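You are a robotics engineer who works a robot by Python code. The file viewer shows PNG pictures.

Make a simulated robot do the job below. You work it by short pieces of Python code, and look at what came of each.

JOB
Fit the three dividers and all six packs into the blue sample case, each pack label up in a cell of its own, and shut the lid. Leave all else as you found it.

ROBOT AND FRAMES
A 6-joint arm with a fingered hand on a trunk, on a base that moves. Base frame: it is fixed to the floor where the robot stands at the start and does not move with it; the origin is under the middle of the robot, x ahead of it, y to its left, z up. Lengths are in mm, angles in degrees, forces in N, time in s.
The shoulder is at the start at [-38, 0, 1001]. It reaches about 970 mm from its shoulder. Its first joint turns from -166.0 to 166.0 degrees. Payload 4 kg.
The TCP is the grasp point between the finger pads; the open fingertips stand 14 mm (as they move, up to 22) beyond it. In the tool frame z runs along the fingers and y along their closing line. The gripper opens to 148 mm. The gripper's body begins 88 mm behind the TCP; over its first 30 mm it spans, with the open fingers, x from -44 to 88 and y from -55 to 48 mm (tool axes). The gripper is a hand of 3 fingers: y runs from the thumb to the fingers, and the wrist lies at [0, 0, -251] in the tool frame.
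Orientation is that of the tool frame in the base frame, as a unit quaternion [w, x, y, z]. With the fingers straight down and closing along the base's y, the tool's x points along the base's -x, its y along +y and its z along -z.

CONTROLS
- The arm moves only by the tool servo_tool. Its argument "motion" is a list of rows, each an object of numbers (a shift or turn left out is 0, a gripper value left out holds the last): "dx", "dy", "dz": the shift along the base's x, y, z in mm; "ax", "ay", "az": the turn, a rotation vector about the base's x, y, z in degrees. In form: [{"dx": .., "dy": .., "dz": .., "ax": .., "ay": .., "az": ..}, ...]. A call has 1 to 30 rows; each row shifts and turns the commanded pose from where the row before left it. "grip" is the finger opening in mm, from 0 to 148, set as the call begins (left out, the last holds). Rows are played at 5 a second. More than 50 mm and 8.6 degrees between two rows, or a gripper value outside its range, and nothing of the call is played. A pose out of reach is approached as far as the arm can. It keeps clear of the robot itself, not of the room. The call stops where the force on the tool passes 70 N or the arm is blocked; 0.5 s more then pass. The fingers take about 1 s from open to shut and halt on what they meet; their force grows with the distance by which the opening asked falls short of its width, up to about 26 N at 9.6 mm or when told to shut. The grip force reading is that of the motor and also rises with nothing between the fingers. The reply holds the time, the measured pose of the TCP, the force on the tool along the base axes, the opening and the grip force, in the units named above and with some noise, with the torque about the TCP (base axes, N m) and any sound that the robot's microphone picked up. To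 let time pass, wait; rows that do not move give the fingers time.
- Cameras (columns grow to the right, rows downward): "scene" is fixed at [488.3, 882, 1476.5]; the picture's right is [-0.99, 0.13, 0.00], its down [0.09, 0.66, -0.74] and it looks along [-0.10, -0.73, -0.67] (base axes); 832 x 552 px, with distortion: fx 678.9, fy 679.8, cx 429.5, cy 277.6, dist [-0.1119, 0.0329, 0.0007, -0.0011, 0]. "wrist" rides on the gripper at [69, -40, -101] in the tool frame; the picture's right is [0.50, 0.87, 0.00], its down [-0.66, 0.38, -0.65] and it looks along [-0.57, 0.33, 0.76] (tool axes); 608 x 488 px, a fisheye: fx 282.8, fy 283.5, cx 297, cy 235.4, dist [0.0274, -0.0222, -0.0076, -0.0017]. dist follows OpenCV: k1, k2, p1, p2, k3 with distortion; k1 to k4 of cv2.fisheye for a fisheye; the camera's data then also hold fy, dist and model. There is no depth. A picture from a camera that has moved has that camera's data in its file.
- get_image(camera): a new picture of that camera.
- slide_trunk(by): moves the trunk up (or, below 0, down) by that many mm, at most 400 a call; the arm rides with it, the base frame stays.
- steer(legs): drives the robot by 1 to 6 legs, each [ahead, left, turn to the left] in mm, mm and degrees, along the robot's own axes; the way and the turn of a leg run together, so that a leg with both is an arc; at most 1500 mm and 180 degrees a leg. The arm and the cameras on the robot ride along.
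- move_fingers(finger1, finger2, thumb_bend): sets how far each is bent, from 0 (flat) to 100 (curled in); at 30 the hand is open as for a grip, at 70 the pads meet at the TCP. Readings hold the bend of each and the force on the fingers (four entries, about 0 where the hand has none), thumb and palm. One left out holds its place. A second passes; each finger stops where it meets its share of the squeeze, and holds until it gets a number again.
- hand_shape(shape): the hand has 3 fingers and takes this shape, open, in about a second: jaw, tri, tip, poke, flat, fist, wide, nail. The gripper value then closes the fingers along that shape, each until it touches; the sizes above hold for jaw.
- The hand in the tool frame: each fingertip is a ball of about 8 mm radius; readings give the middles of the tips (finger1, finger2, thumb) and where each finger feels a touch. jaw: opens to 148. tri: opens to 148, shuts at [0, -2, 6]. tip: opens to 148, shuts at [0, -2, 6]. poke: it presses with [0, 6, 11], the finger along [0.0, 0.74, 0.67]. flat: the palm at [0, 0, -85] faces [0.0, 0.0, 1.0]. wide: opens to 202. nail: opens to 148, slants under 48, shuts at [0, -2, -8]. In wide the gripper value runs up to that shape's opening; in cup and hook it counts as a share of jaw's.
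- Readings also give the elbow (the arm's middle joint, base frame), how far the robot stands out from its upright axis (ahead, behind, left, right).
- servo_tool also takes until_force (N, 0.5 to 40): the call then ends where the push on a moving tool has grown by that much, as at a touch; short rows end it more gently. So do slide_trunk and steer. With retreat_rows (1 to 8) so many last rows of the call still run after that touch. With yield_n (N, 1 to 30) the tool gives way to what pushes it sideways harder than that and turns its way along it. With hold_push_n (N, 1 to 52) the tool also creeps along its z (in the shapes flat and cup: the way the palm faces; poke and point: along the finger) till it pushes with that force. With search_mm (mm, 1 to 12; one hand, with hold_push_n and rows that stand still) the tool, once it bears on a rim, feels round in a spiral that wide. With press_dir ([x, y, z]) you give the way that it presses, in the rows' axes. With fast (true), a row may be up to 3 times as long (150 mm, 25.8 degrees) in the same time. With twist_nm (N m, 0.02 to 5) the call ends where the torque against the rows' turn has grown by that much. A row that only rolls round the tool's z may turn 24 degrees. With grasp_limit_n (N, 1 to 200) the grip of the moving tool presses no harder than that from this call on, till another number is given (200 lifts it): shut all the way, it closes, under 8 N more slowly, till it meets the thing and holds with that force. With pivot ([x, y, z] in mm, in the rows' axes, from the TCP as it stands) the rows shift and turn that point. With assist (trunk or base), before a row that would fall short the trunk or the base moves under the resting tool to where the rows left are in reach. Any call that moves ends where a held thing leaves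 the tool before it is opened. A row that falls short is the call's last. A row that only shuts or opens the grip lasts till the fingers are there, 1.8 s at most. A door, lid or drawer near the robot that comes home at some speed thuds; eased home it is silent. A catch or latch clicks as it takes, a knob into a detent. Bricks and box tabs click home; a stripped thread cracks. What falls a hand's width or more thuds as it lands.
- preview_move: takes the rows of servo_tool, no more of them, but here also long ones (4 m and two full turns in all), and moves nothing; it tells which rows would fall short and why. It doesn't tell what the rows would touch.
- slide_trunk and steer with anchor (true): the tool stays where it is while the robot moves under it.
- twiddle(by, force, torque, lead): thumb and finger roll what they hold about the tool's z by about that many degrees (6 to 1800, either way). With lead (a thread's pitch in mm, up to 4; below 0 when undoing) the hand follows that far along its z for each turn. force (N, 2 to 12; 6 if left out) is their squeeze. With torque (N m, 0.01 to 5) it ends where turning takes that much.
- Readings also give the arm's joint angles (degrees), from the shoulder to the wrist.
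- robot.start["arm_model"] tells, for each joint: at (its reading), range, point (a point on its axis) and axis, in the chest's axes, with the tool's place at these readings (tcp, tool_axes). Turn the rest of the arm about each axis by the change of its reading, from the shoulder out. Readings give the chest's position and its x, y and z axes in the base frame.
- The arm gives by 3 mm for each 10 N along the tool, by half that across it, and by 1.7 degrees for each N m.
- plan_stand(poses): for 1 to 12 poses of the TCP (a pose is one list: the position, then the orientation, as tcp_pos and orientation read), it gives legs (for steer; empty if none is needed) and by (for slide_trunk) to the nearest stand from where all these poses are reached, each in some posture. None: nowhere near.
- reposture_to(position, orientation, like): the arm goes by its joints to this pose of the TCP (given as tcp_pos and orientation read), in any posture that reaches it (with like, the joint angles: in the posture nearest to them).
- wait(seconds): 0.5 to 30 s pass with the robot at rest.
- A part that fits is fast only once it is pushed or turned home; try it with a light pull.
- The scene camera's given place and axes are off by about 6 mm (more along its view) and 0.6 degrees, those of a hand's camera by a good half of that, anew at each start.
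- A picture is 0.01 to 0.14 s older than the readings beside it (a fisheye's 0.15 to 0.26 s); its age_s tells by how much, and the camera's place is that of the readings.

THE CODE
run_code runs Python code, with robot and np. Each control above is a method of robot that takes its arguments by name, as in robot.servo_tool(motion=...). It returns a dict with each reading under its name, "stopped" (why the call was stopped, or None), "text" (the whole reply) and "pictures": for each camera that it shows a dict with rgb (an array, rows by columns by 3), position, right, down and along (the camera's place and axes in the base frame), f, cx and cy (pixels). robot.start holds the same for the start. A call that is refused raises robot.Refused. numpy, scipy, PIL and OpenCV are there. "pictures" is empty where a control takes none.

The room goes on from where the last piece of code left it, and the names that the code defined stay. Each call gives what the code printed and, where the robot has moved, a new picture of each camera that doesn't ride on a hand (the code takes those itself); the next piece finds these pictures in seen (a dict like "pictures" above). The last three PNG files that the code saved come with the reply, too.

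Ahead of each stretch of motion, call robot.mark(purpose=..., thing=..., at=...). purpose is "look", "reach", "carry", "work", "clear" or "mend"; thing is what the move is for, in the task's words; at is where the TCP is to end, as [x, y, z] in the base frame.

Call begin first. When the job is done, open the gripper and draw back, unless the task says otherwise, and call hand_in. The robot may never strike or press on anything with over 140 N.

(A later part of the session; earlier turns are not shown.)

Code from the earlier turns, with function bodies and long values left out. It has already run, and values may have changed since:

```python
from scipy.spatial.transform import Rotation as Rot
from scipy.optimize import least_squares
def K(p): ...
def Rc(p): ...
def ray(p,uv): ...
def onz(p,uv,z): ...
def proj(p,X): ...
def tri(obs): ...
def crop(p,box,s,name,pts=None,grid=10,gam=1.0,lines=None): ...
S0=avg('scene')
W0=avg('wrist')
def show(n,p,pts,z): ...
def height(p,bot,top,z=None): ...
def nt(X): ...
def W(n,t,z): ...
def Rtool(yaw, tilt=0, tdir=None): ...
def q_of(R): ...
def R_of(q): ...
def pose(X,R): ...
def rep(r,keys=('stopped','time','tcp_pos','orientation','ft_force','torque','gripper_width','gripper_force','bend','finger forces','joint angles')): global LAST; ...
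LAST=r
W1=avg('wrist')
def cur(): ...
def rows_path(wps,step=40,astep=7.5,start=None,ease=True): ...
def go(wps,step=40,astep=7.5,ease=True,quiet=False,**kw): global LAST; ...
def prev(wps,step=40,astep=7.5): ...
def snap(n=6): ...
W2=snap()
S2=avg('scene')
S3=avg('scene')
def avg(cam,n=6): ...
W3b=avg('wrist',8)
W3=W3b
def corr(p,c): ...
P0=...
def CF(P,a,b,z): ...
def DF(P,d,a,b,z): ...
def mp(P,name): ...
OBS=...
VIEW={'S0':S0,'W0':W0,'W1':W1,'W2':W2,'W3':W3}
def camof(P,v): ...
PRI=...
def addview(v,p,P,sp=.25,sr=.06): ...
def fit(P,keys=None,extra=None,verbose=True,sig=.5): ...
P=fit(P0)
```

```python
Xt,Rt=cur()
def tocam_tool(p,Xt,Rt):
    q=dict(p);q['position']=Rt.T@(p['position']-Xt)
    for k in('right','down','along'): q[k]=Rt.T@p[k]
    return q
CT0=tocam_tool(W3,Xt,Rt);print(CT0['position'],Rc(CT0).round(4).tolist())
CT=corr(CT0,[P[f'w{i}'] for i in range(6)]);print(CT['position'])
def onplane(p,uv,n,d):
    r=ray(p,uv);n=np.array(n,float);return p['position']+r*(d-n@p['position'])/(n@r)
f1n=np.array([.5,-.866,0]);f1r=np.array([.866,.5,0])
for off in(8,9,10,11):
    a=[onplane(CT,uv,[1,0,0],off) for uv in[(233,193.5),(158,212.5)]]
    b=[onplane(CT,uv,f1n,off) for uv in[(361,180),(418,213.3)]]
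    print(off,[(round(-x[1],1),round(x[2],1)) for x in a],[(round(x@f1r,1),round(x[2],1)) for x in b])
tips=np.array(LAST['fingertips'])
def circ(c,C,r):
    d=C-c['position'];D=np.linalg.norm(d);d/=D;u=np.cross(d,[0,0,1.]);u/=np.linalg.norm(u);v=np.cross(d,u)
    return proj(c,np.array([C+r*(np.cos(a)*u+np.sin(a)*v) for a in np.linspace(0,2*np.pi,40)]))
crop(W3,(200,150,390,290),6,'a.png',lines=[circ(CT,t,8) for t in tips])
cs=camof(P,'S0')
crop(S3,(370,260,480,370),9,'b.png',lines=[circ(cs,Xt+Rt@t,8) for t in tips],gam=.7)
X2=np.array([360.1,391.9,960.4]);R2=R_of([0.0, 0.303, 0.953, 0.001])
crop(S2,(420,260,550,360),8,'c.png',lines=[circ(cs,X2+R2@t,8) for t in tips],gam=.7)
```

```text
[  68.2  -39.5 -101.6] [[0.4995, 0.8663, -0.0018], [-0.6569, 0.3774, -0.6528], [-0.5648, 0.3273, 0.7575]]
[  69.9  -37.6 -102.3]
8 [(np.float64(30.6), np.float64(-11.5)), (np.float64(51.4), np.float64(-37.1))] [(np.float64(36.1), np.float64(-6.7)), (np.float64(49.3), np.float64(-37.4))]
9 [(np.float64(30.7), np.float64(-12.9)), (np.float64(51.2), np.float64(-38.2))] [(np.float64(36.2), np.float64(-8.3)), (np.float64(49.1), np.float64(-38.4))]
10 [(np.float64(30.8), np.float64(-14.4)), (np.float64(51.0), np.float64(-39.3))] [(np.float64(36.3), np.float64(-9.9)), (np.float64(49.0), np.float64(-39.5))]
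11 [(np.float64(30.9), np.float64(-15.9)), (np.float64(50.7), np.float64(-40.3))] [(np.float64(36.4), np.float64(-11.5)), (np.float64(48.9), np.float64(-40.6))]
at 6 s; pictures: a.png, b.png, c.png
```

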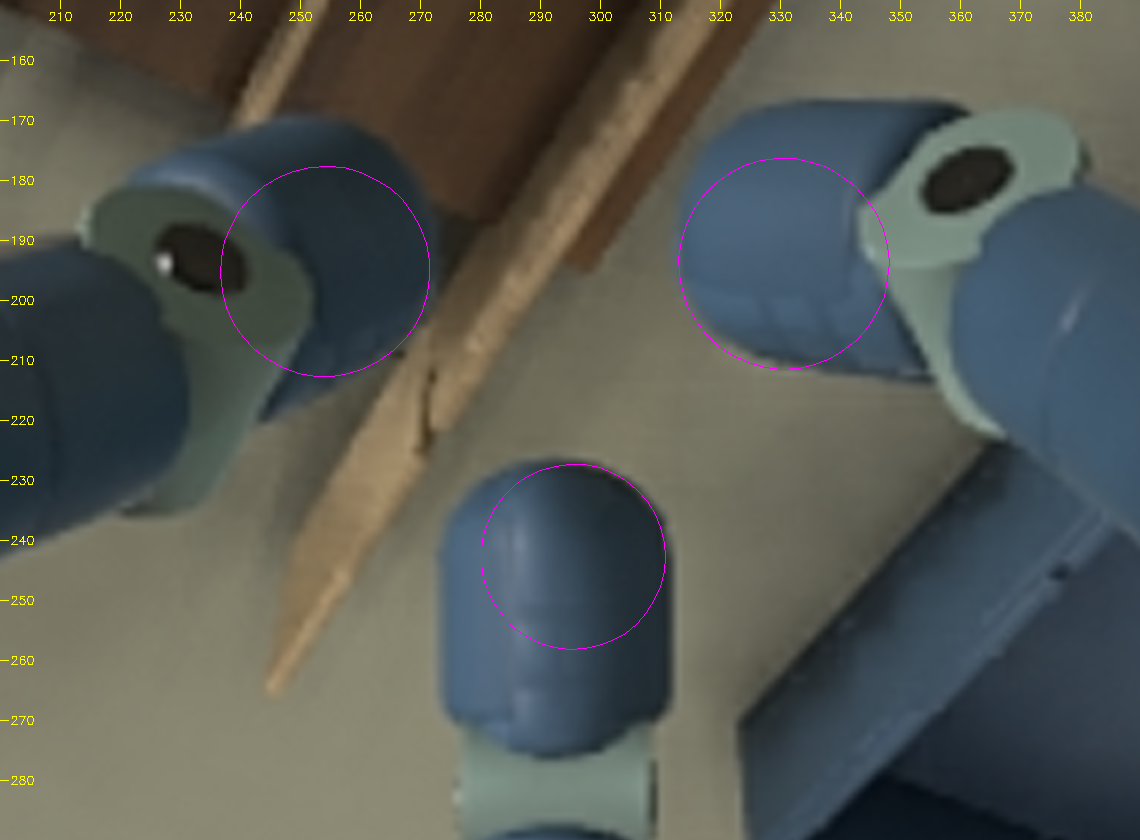

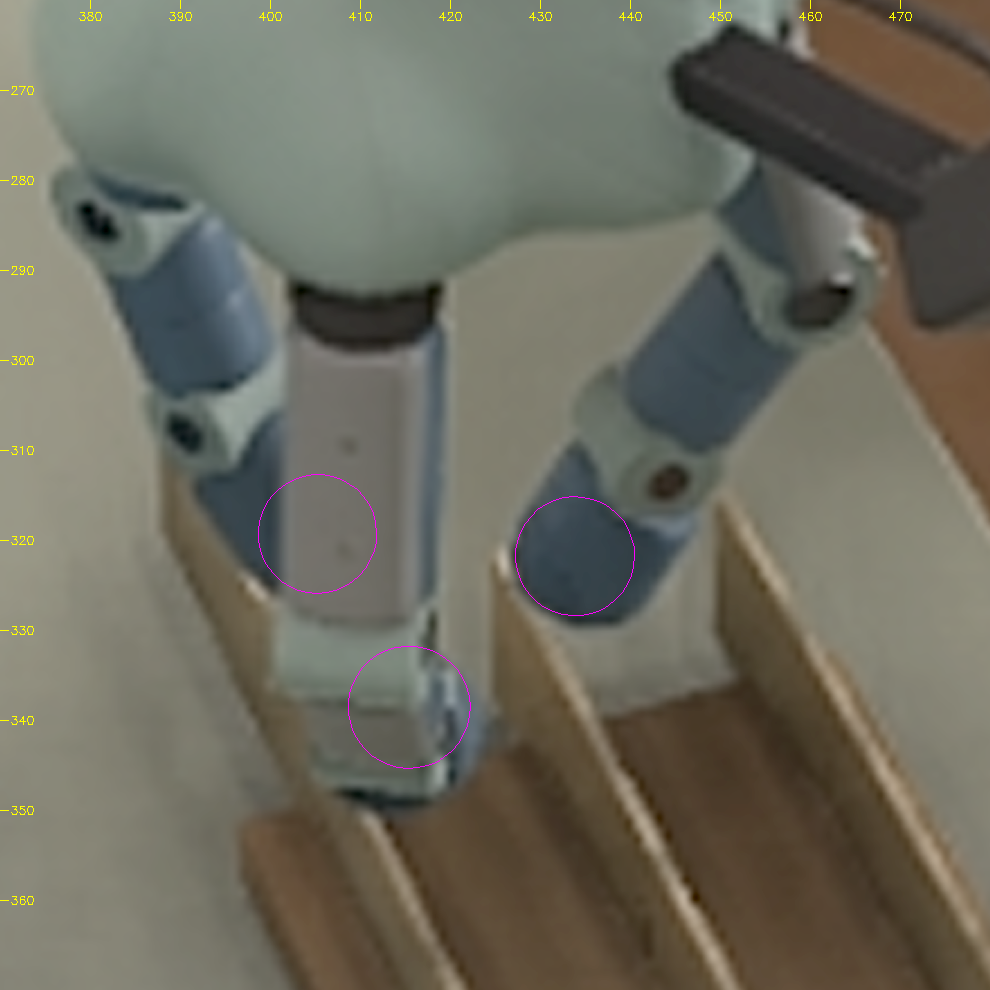

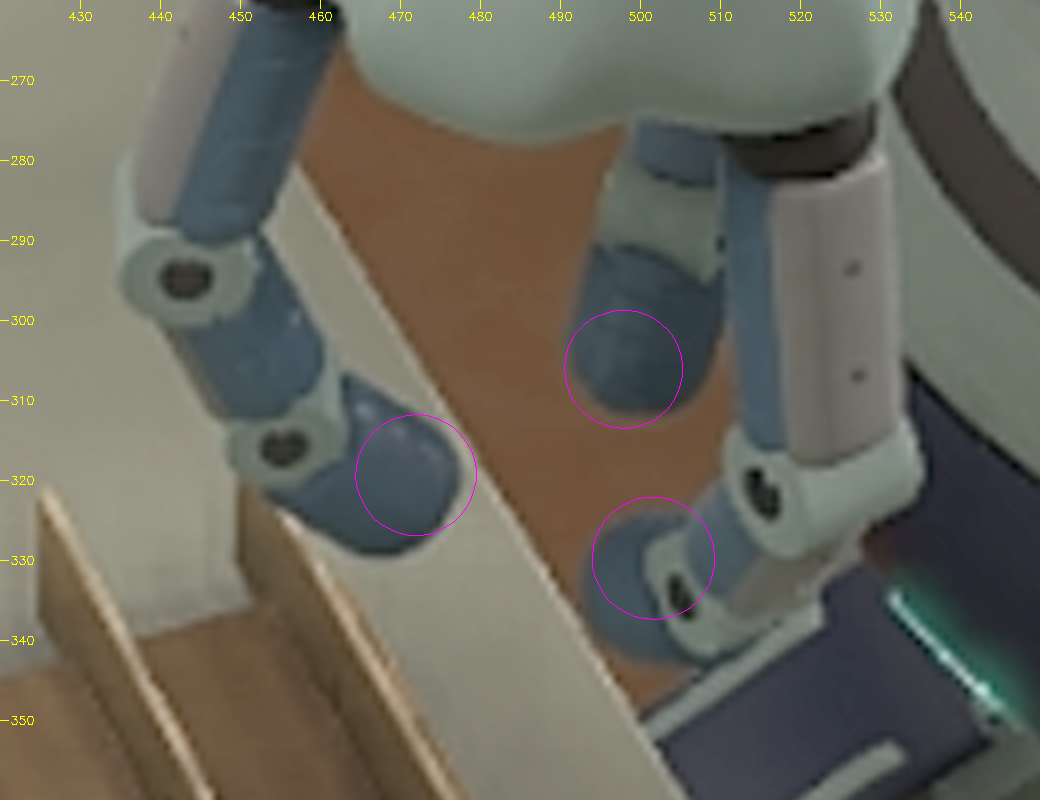

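```python
MOUNTS=[]
def look(name,n=6):
    p=avg('wrist',n);X,R=cur();c=tocam_tool(p,X,R);MOUNTS.append((c['position'],Rc(c)))
    p['tcp']=X;p['R']=R;p['tips']=np.array(LAST['fingertips'])
    addview(name,p,P);return p
Rg=Rtool(13.2+P['ryaw'])
robot.mark(purpose='reach',thing='long divider',at=DF(P,'L',3.3,0,831.3).tolist())
r=go([(DF(P,'L',3.3,0,849),Rg)],step=20,grip=17)
print(r['fingertips'])
W4=look('W4');S4=avg('scene')
def segs(c,pts,n=12):
    pts=np.array(pts);L=np.concatenate([np.linspace(pts[i],pts[i+1],n) for i in range(len(pts)-1)]);return proj(c,L)
def divlines(P,c,d):
    L=P['LL'] if d=='L' else P['sL'];h=P['dth']/2
    return [segs(c,[DF(P,d,a,b*L/2,P['dz1']) for a,b in[(-h,-1),(-h,1),(h,1),(h,-1),(-h,-1)]],25)]
c=camof(P,'W4')
crop(W4,(130,0,480,330),3.6,'a.png',gam=.8,lines=divlines(P,c,'L')+divlines(P,c,'s1')+divlines(P,c,'s2'))
crop(W4,(0,0,608,488),2,'b.png',gam=.8,grid=50)
crop(S4,(360,280,480,400),8,'c.png',gam=.7)
```

```text
{'stopped': None, 'time': 7.2, 'tcp_pos': [441.7, 331.5, 848.6], 'orientation': [0.0, 0.619, 0.785, -0.001], 'ft_force': [0.3, -0.9, -1.1], 'torque': [0.02, 0.0, 0.01], 'gripper_width': 16.7, 'gripper_force': 0.0, 'bend': [66.0, 66.0, 66.0], 'finger forces': [0.0, 0.1, 0.0, 0.0, 0.0, 0.0], 'joint angles': [-24.1, 1.7, 0.0, 132.5, -8.0, 35.8, 30.1]}
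  nt [505.7 221.9 848.6]
  rows 2 err [ 2.   0.3 -0.4] [-0.1  0.1 -0.2]
[[13.0, 8.1, 4.4], [-13.1, 8.3, 5.0], [-0.3, -15.9, 5.9]]
at 7 s; pictures: scene, a.png, b.png, c.png
```

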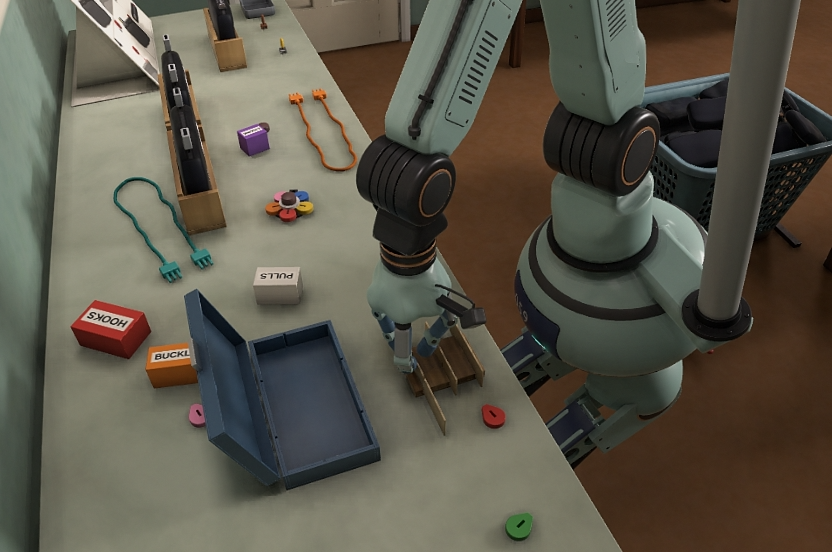

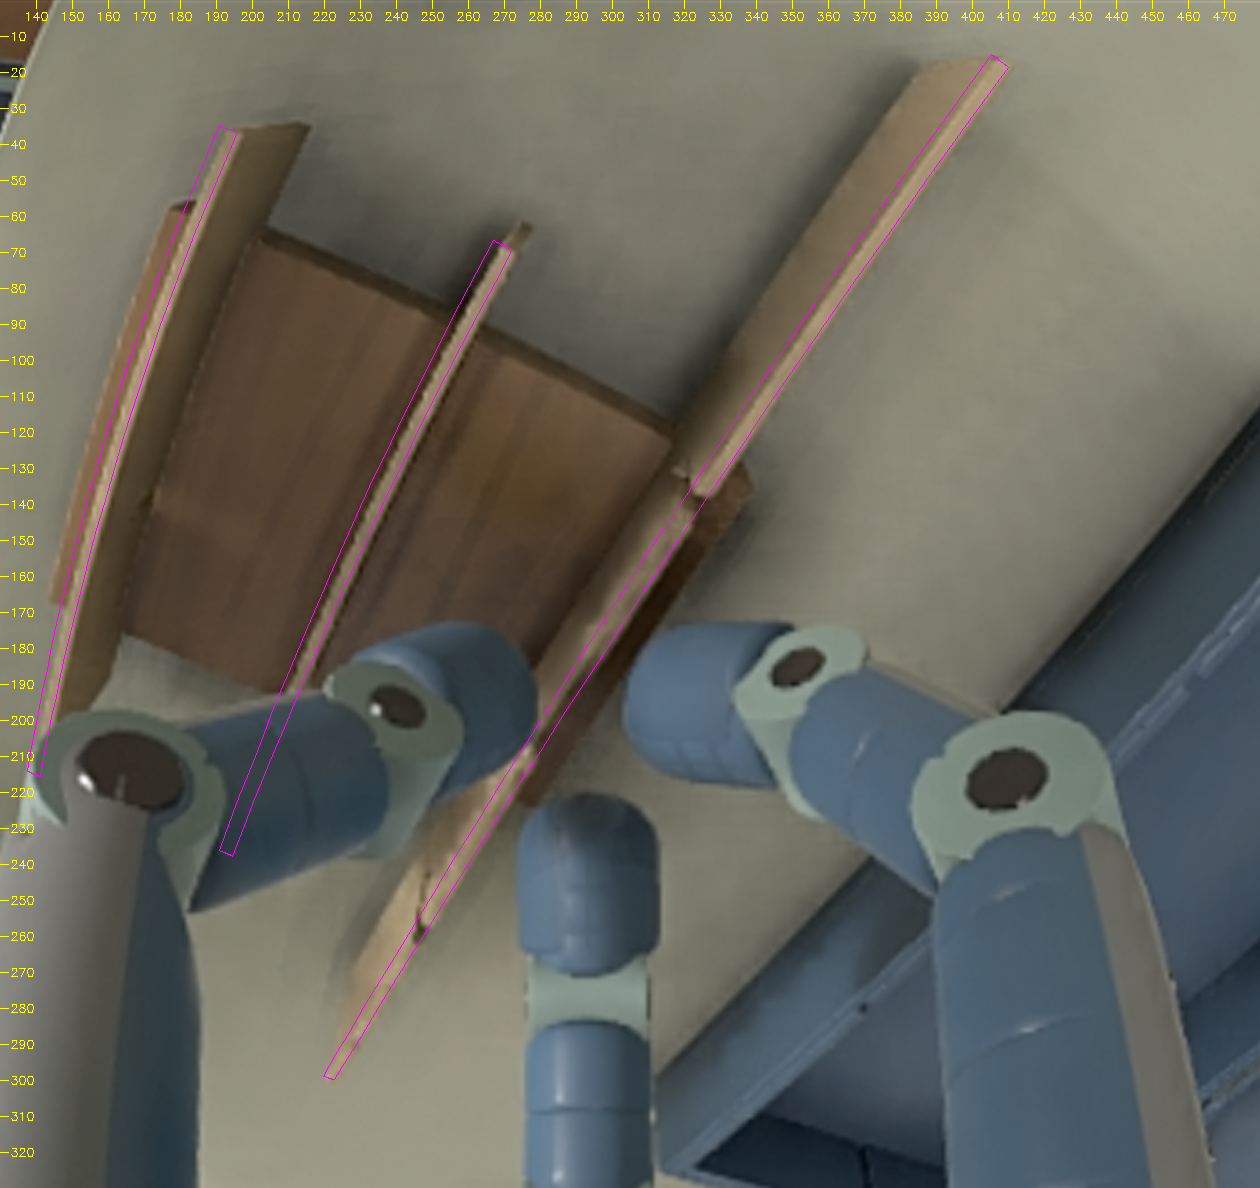

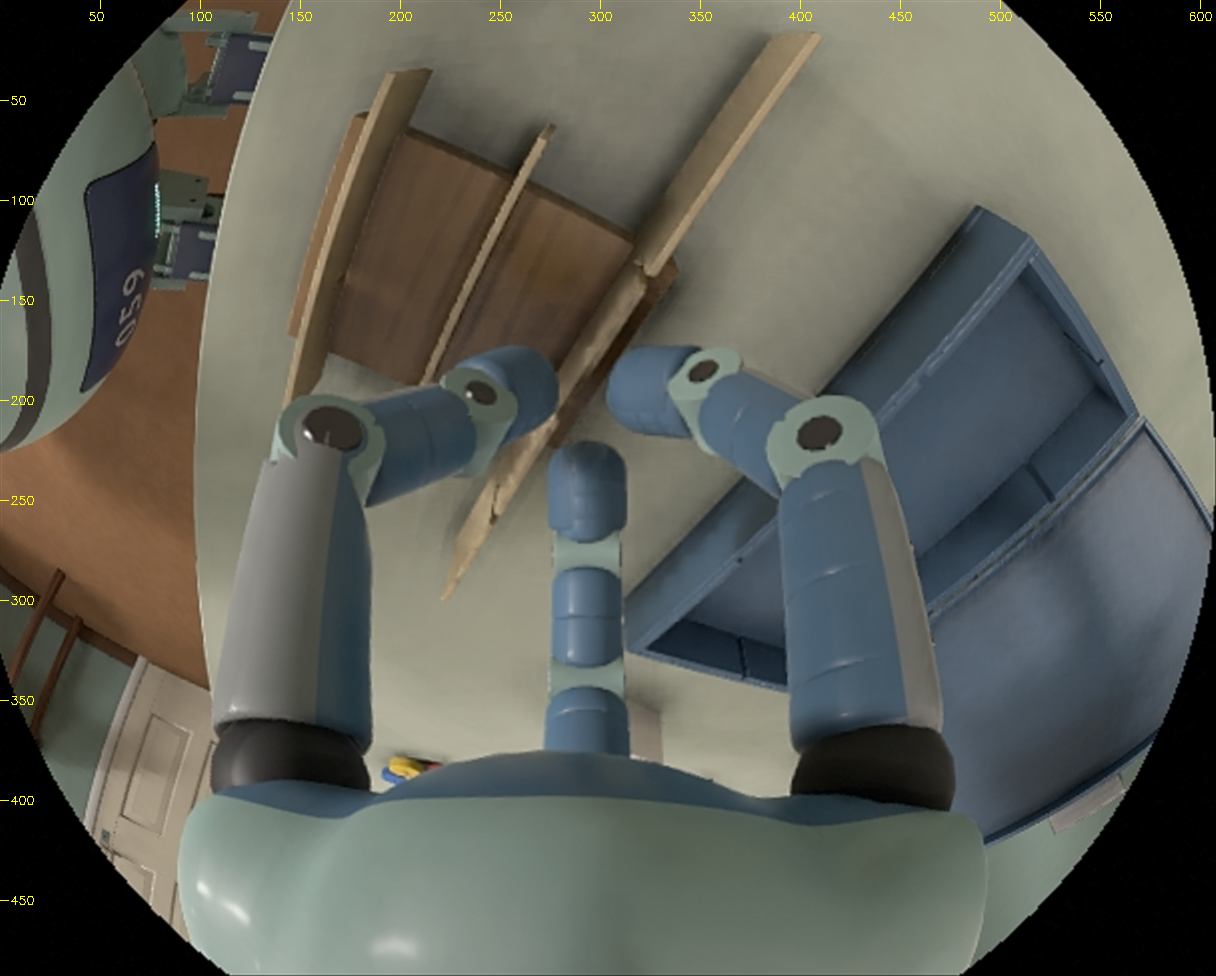

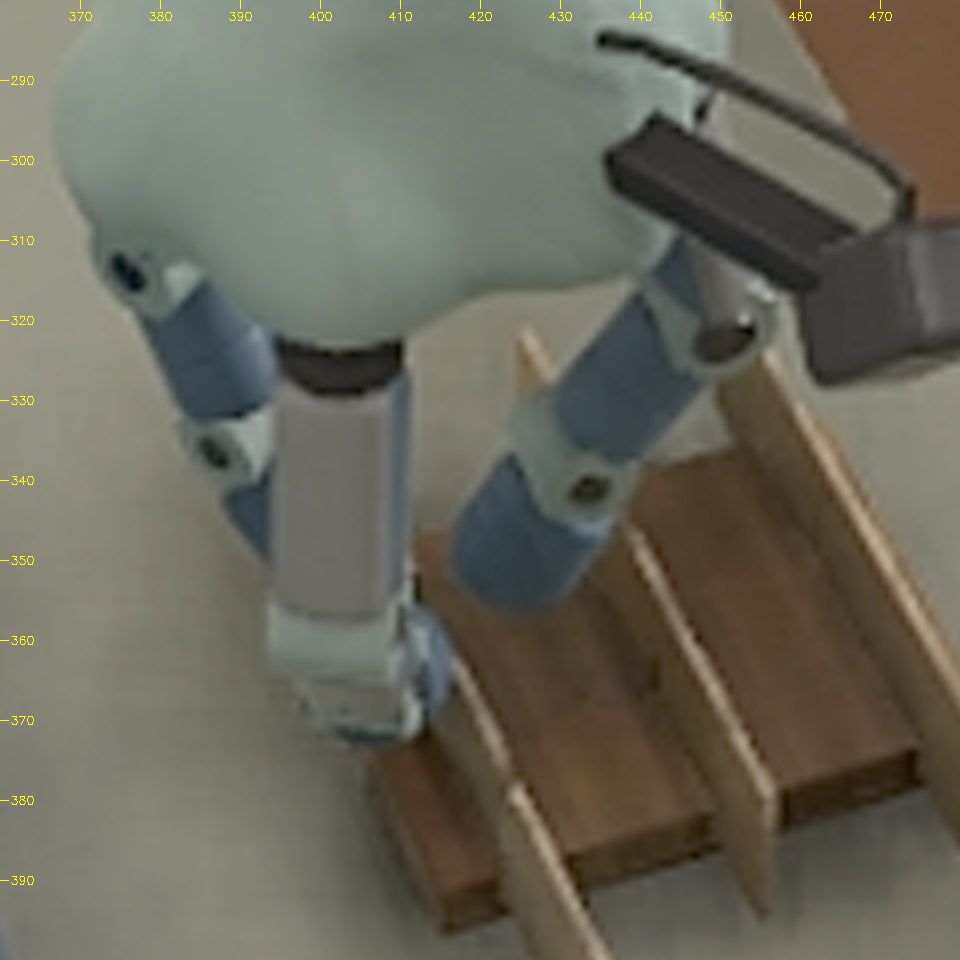

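```python
r=go([(DF(P,'L',3.6,0,831.0),Rg)],step=10,until_force=6)
if r['stopped'] is None:
    r=robot.servo_tool(motion=[{'dz':0}],grip=0);rep(r);print(r['text'])
W5=look('W5');S5=avg('scene')
c=camof(P,'W5')
crop(W5,(100,0,480,340),3.4,'a.png',gam=.8,lines=divlines(P,c,'L')+divlines(P,c,'s1')+divlines(P,c,'s2'))
crop(S5,(360,290,490,440),7,'c.png',gam=.7)
```

```text
{'stopped': None, 'time': 8.4, 'tcp_pos': [439.5, 330.7, 831.7], 'orientation': [-0.001, 0.616, 0.787, 0.003], 'ft_force': [0.9, -0.8, 0.5], 'torque': [0.01, 0.0, 0.01], 'gripper_width': 16.4, 'gripper_force': 0.1, 'bend': [65.0, 66.0, 66.0], 'finger forces': [0.0, 0.1, 0.0, 0.0, 0.1, 0.1], 'joint angles': [-23.8, 3.8, 0.0, 133.8, -8.2, 32.1, 29.8]}
  nt [503.4 221.6 831.7]
  rows 2 err [-0.4 -0.5  0.7] [ 0.3 -0.1  0.2]
{'stopped': None, 'time': 9.5, 'tcp_pos': [439.5, 330.4, 831.7], 'orientation': [-0.001, 0.616, 0.787, 0.002], 'ft_force': [-0.1, 0.1, -0.5], 'torque': [-0.04, 0.03, -0.01], 'gripper_width': 1.0, 'gripper_force': 26.3, 'bend': [70.0, 70.0, 70.0], 'finger forces': [9.0, 9.5, 0.0, 0.1, 10.5, 0.0], 'joint angles': [-23.8, 3.8, 0.0, 133.8, -8.3, 32.2, 30.0]}
  nt [503.3 221.3 831.7]
time: 9.5
tcp_pos: [439.5, 330.4, 831.7]
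orientation: [-0.001, 0.616, 0.787, 0.002]
ft_force: [-0.1, 0.1, -0.5]
mean force: [-0.1, -0.06, 0.41]
torque: [-0.04, 0.03, -0.01]
gripper_width: 1.0
gripper_force: 26.3
shape: jaw
bend: [70.0, 70.0, 70.0]
finger forces: [9.0, 9.5, 0.0, 0.1, 10.5, 0.0]
fingertips: [[5.7, 5.1, 4.6], [-6.1, 4.5, 6.5], [-0.1, -9.5, 6.5]]
touch: [[3.1, 0.7, 5.2], [-2.7, 0.8, 6.3], [0.4, -2.6, 6.1]]
joint angles: [-23.8, 3.8, 0.0, 133.8, -8.3, 32.2, 30.0]
elbow: [284.3, 181.5, 1352.9]
joints allow a turn about the tool's z of: [140.0, -200.0]
trunk travel left (down, up): [-150.0, 167.0]
robot x, y, heading: [198.7, 138.4, 13.2]
stands out: [340.0, 316.0, 323.0, 260.0]
chest position: [129.7, 121.2, 1006.3]
chest axes: [[0.954, 0.2269, -0.1961], [-0.2314, 0.9729, 0.0], [0.1907, 0.0454, 0.9806]]
at 9 s; pictures: scene, a.png, c.png
```

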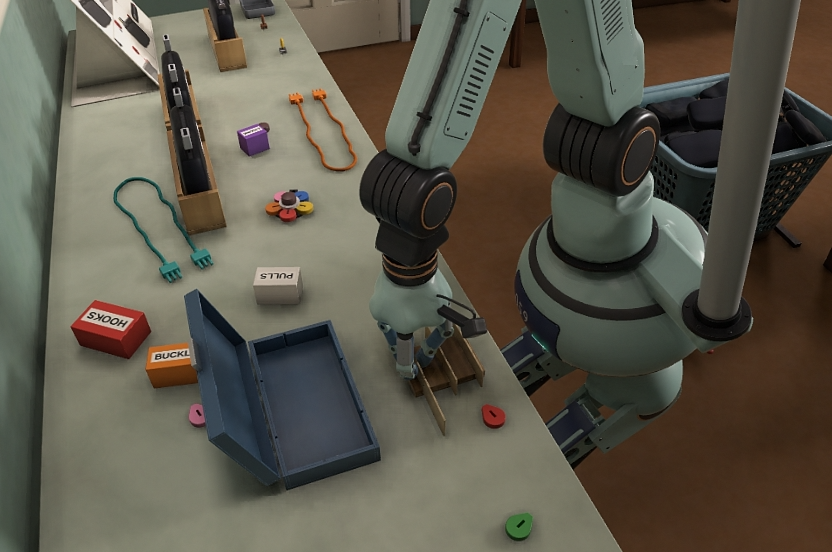

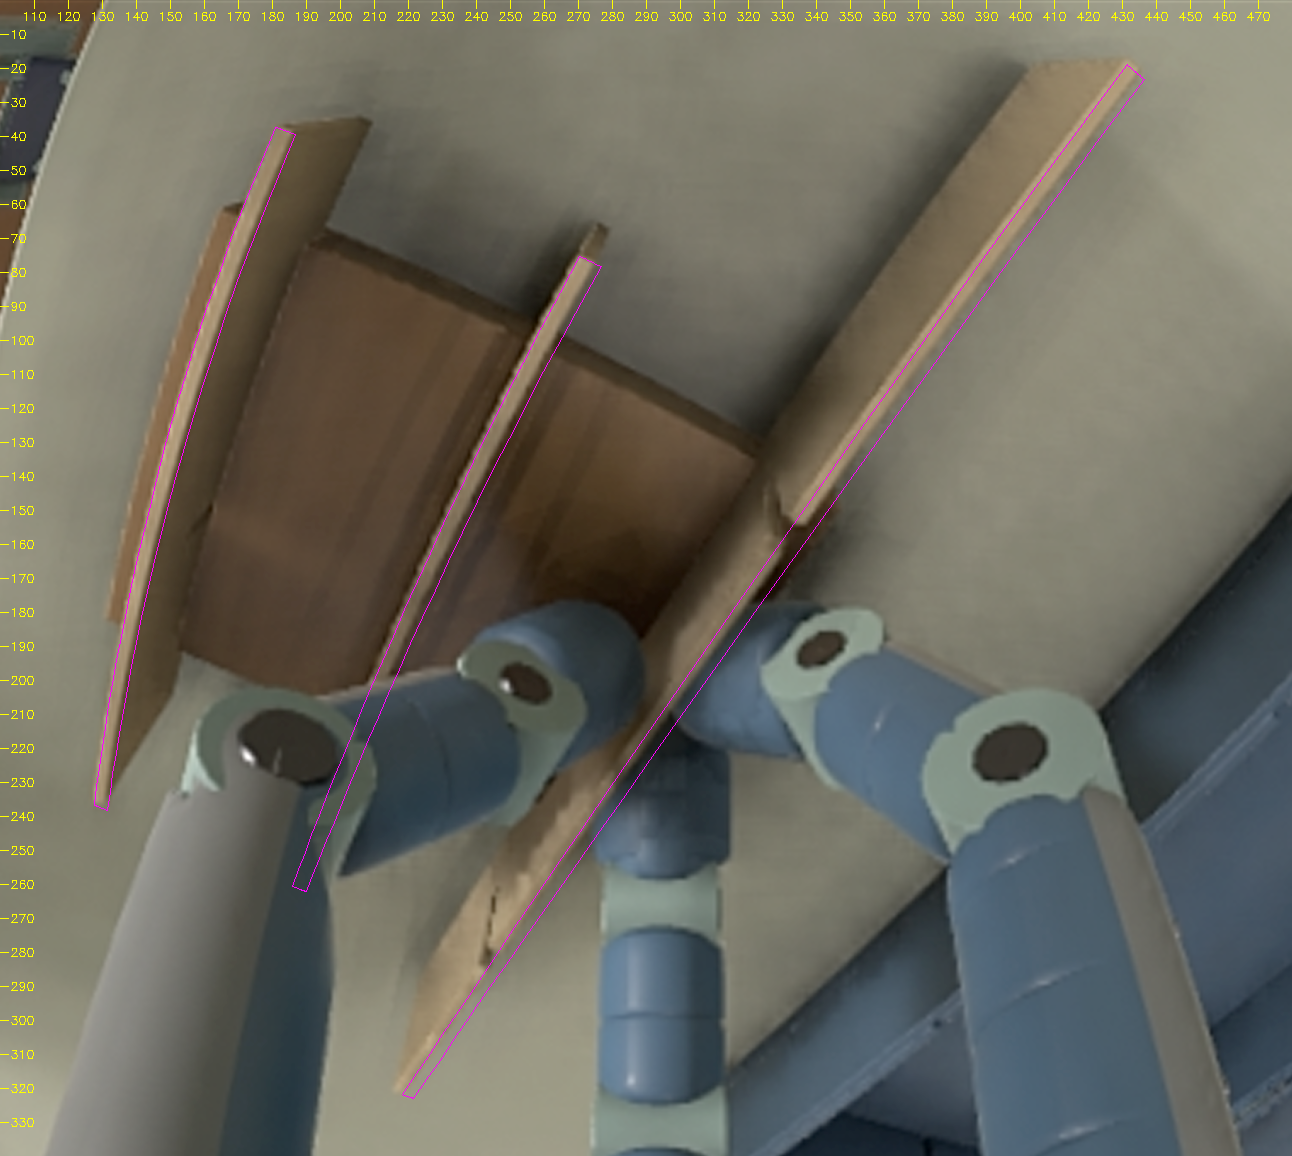

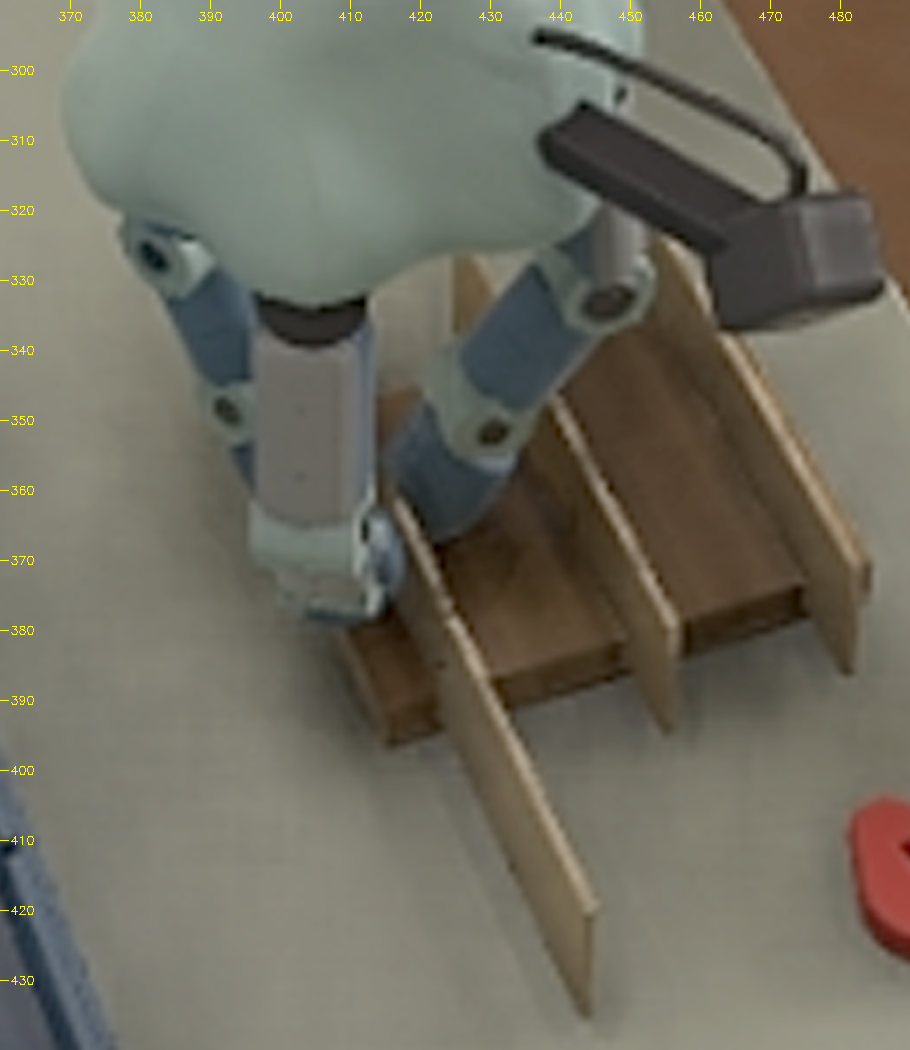

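```python
X,R=cur()
yawC=13.2+P['cyaw']
tgt=CF(P,P['ga']-2.8,0,865)
robot.mark(purpose='carry',thing='long divider',at=CF(P,P['ga']-2.8,0,833.5).tolist())
wps=[(X+[0,0,14],R),(X+[0,0,32],R),(W(525,222,884),Rtool(50)),(W(565,222,888),Rtool(105)),(W(612,223,882),Rtool(160)),(tgt,Rtool(yawC+180))]
prev(wps,step=20,astep=8.3)
r=go(wps,step=20,astep=8.3)
print(r['text'])
W6=look('W6');S6=avg('scene')
crop(W6,(0,0,608,488),2,'a.png',gam=.7,grid=50)
crop(S6,(200,270,400,500),5,'c.png',gam=.7)
```

```text
every row is in reach
fingertips at the last pose, as now bent (base frame): [[568.0, 357.0, 859.0], [566.0, 369.0, 858.0], [580.0, 366.0, 858.0]]
{'stopped': None, 'time': 15.0, 'tcp_pos': [572.9, 365.0, 864.1], 'orientation': [-0.002, 0.785, -0.62, -0.001], 'ft_force': [-0.3, -0.5, -0.4], 'torque': [0.05, 0.03, -0.04], 'gripper_width': 0.0, 'gripper_force': 25.7, 'bend': [71.0, 71.0, 70.0], 'finger forces': [0.0, 0.0, 0.0, 0.1, 26.1, 0.1], 'joint angles': [-17.3, 14.8, 0.0, 107.2, -4.3, 47.2, -160.1]}
  nt [641.1 224.5 864.1]
  rows 25 err [-0.1  1.2 -0.9] [ 0.2 -0.1 -0.3]
time: 15.0
tcp_pos: [572.9, 365.0, 864.1]
orientation: [-0.002, 0.785, -0.62, -0.001]
ft_force: [-0.3, -0.5, -0.4]
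torque: [0.05, 0.03, -0.04]
gripper_width: 0.0
gripper_force: 25.7
shape: jaw
bend: [71.0, 71.0, 70.0]
finger forces: [0.0, 0.0, 0.0, 0.1, 26.1, 0.1]
fingertips: [[4.9, 4.6, 4.9], [-5.0, 4.3, 5.1], [0.0, -7.1, 5.9]]
touch: [-, -, [-0.1, -2.8, 6.8]]
joint angles: [-17.3, 14.8, 0.0, 107.2, -4.3, 47.2, -160.1]
elbow: [339.0, 213.2, 1319.8]
joints allow a turn about the tool's z of: [330.0, -10.0]
trunk travel left (down, up): [-150.0, 167.0]
robot x, y, heading: [198.7, 138.4, 13.2]
stands out: [479.0, 316.0, 323.0, 260.0]
chest position: [129.7, 121.2, 1006.3]
chest axes: [[0.954, 0.2269, -0.196], [-0.2314, 0.9729, 0.0], [0.1907, 0.0453, 0.9806]]
at 15 s; pictures: scene, a.png, c.png
```

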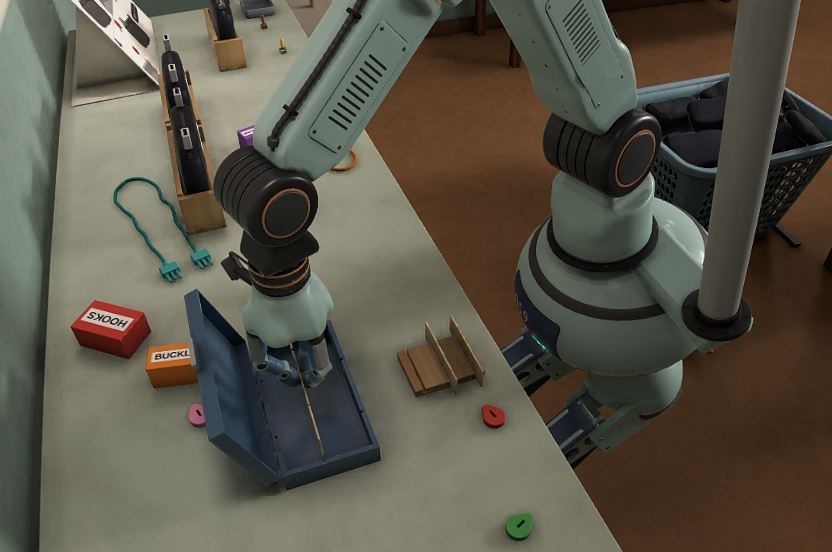

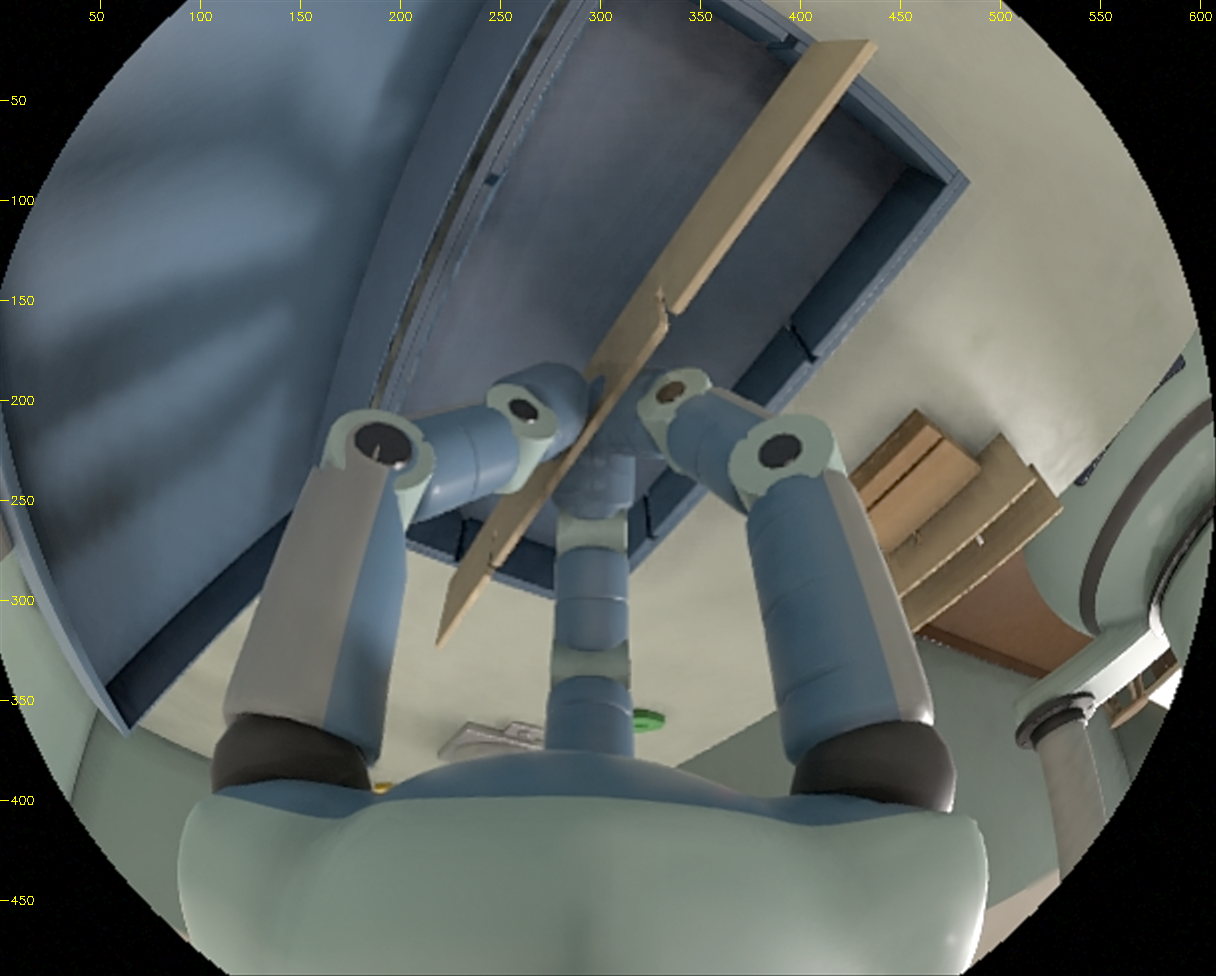

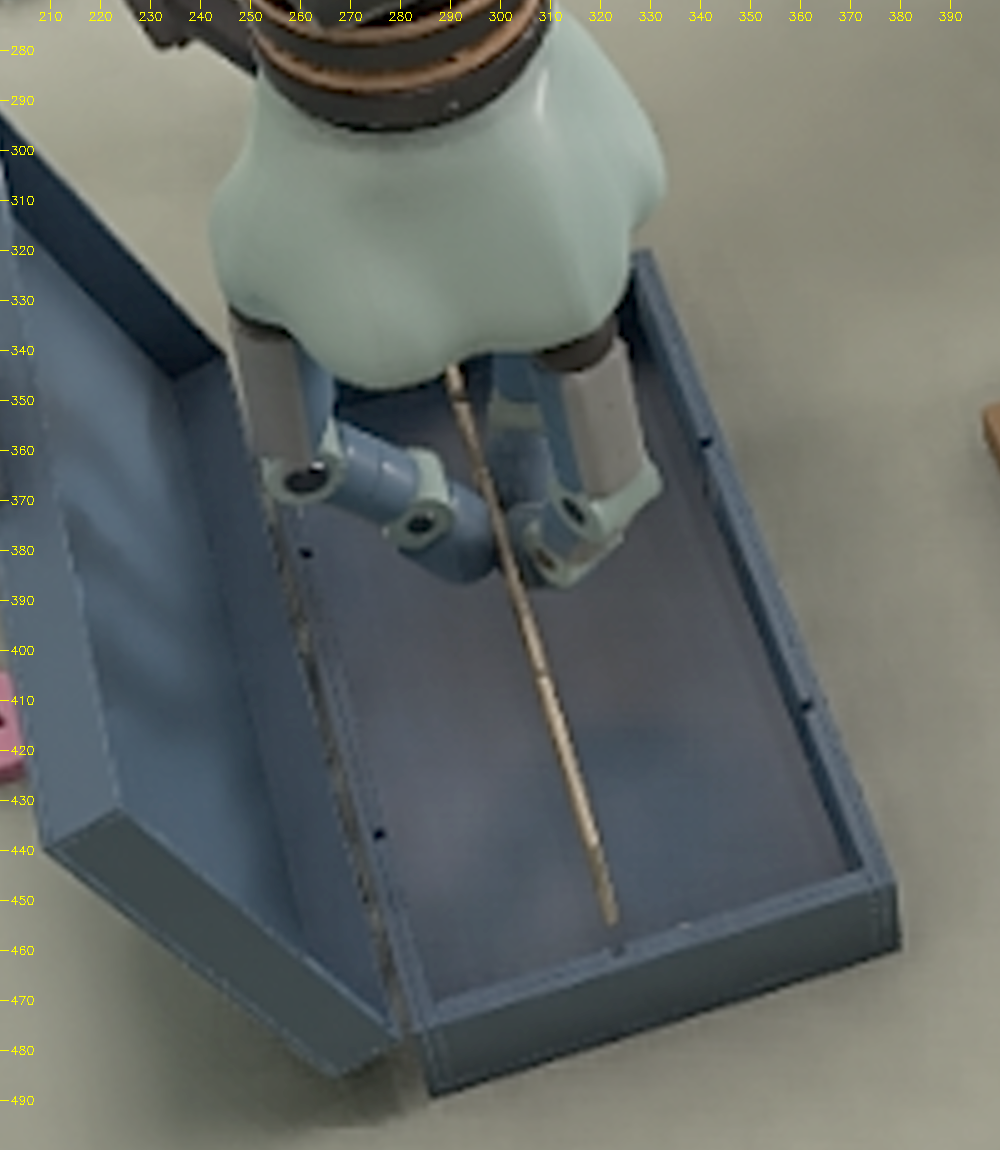

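```python
crop(W6,(360,0,500,110),9,'a.png',gam=.6)
crop(W6,(190,230,340,335),8,'b.png',gam=.6)
crop(W6,(225,60,430,200),6,'c.png',gam=.6)
```

```text
at 15 s; pictures: a.png, b.png, c.png
```

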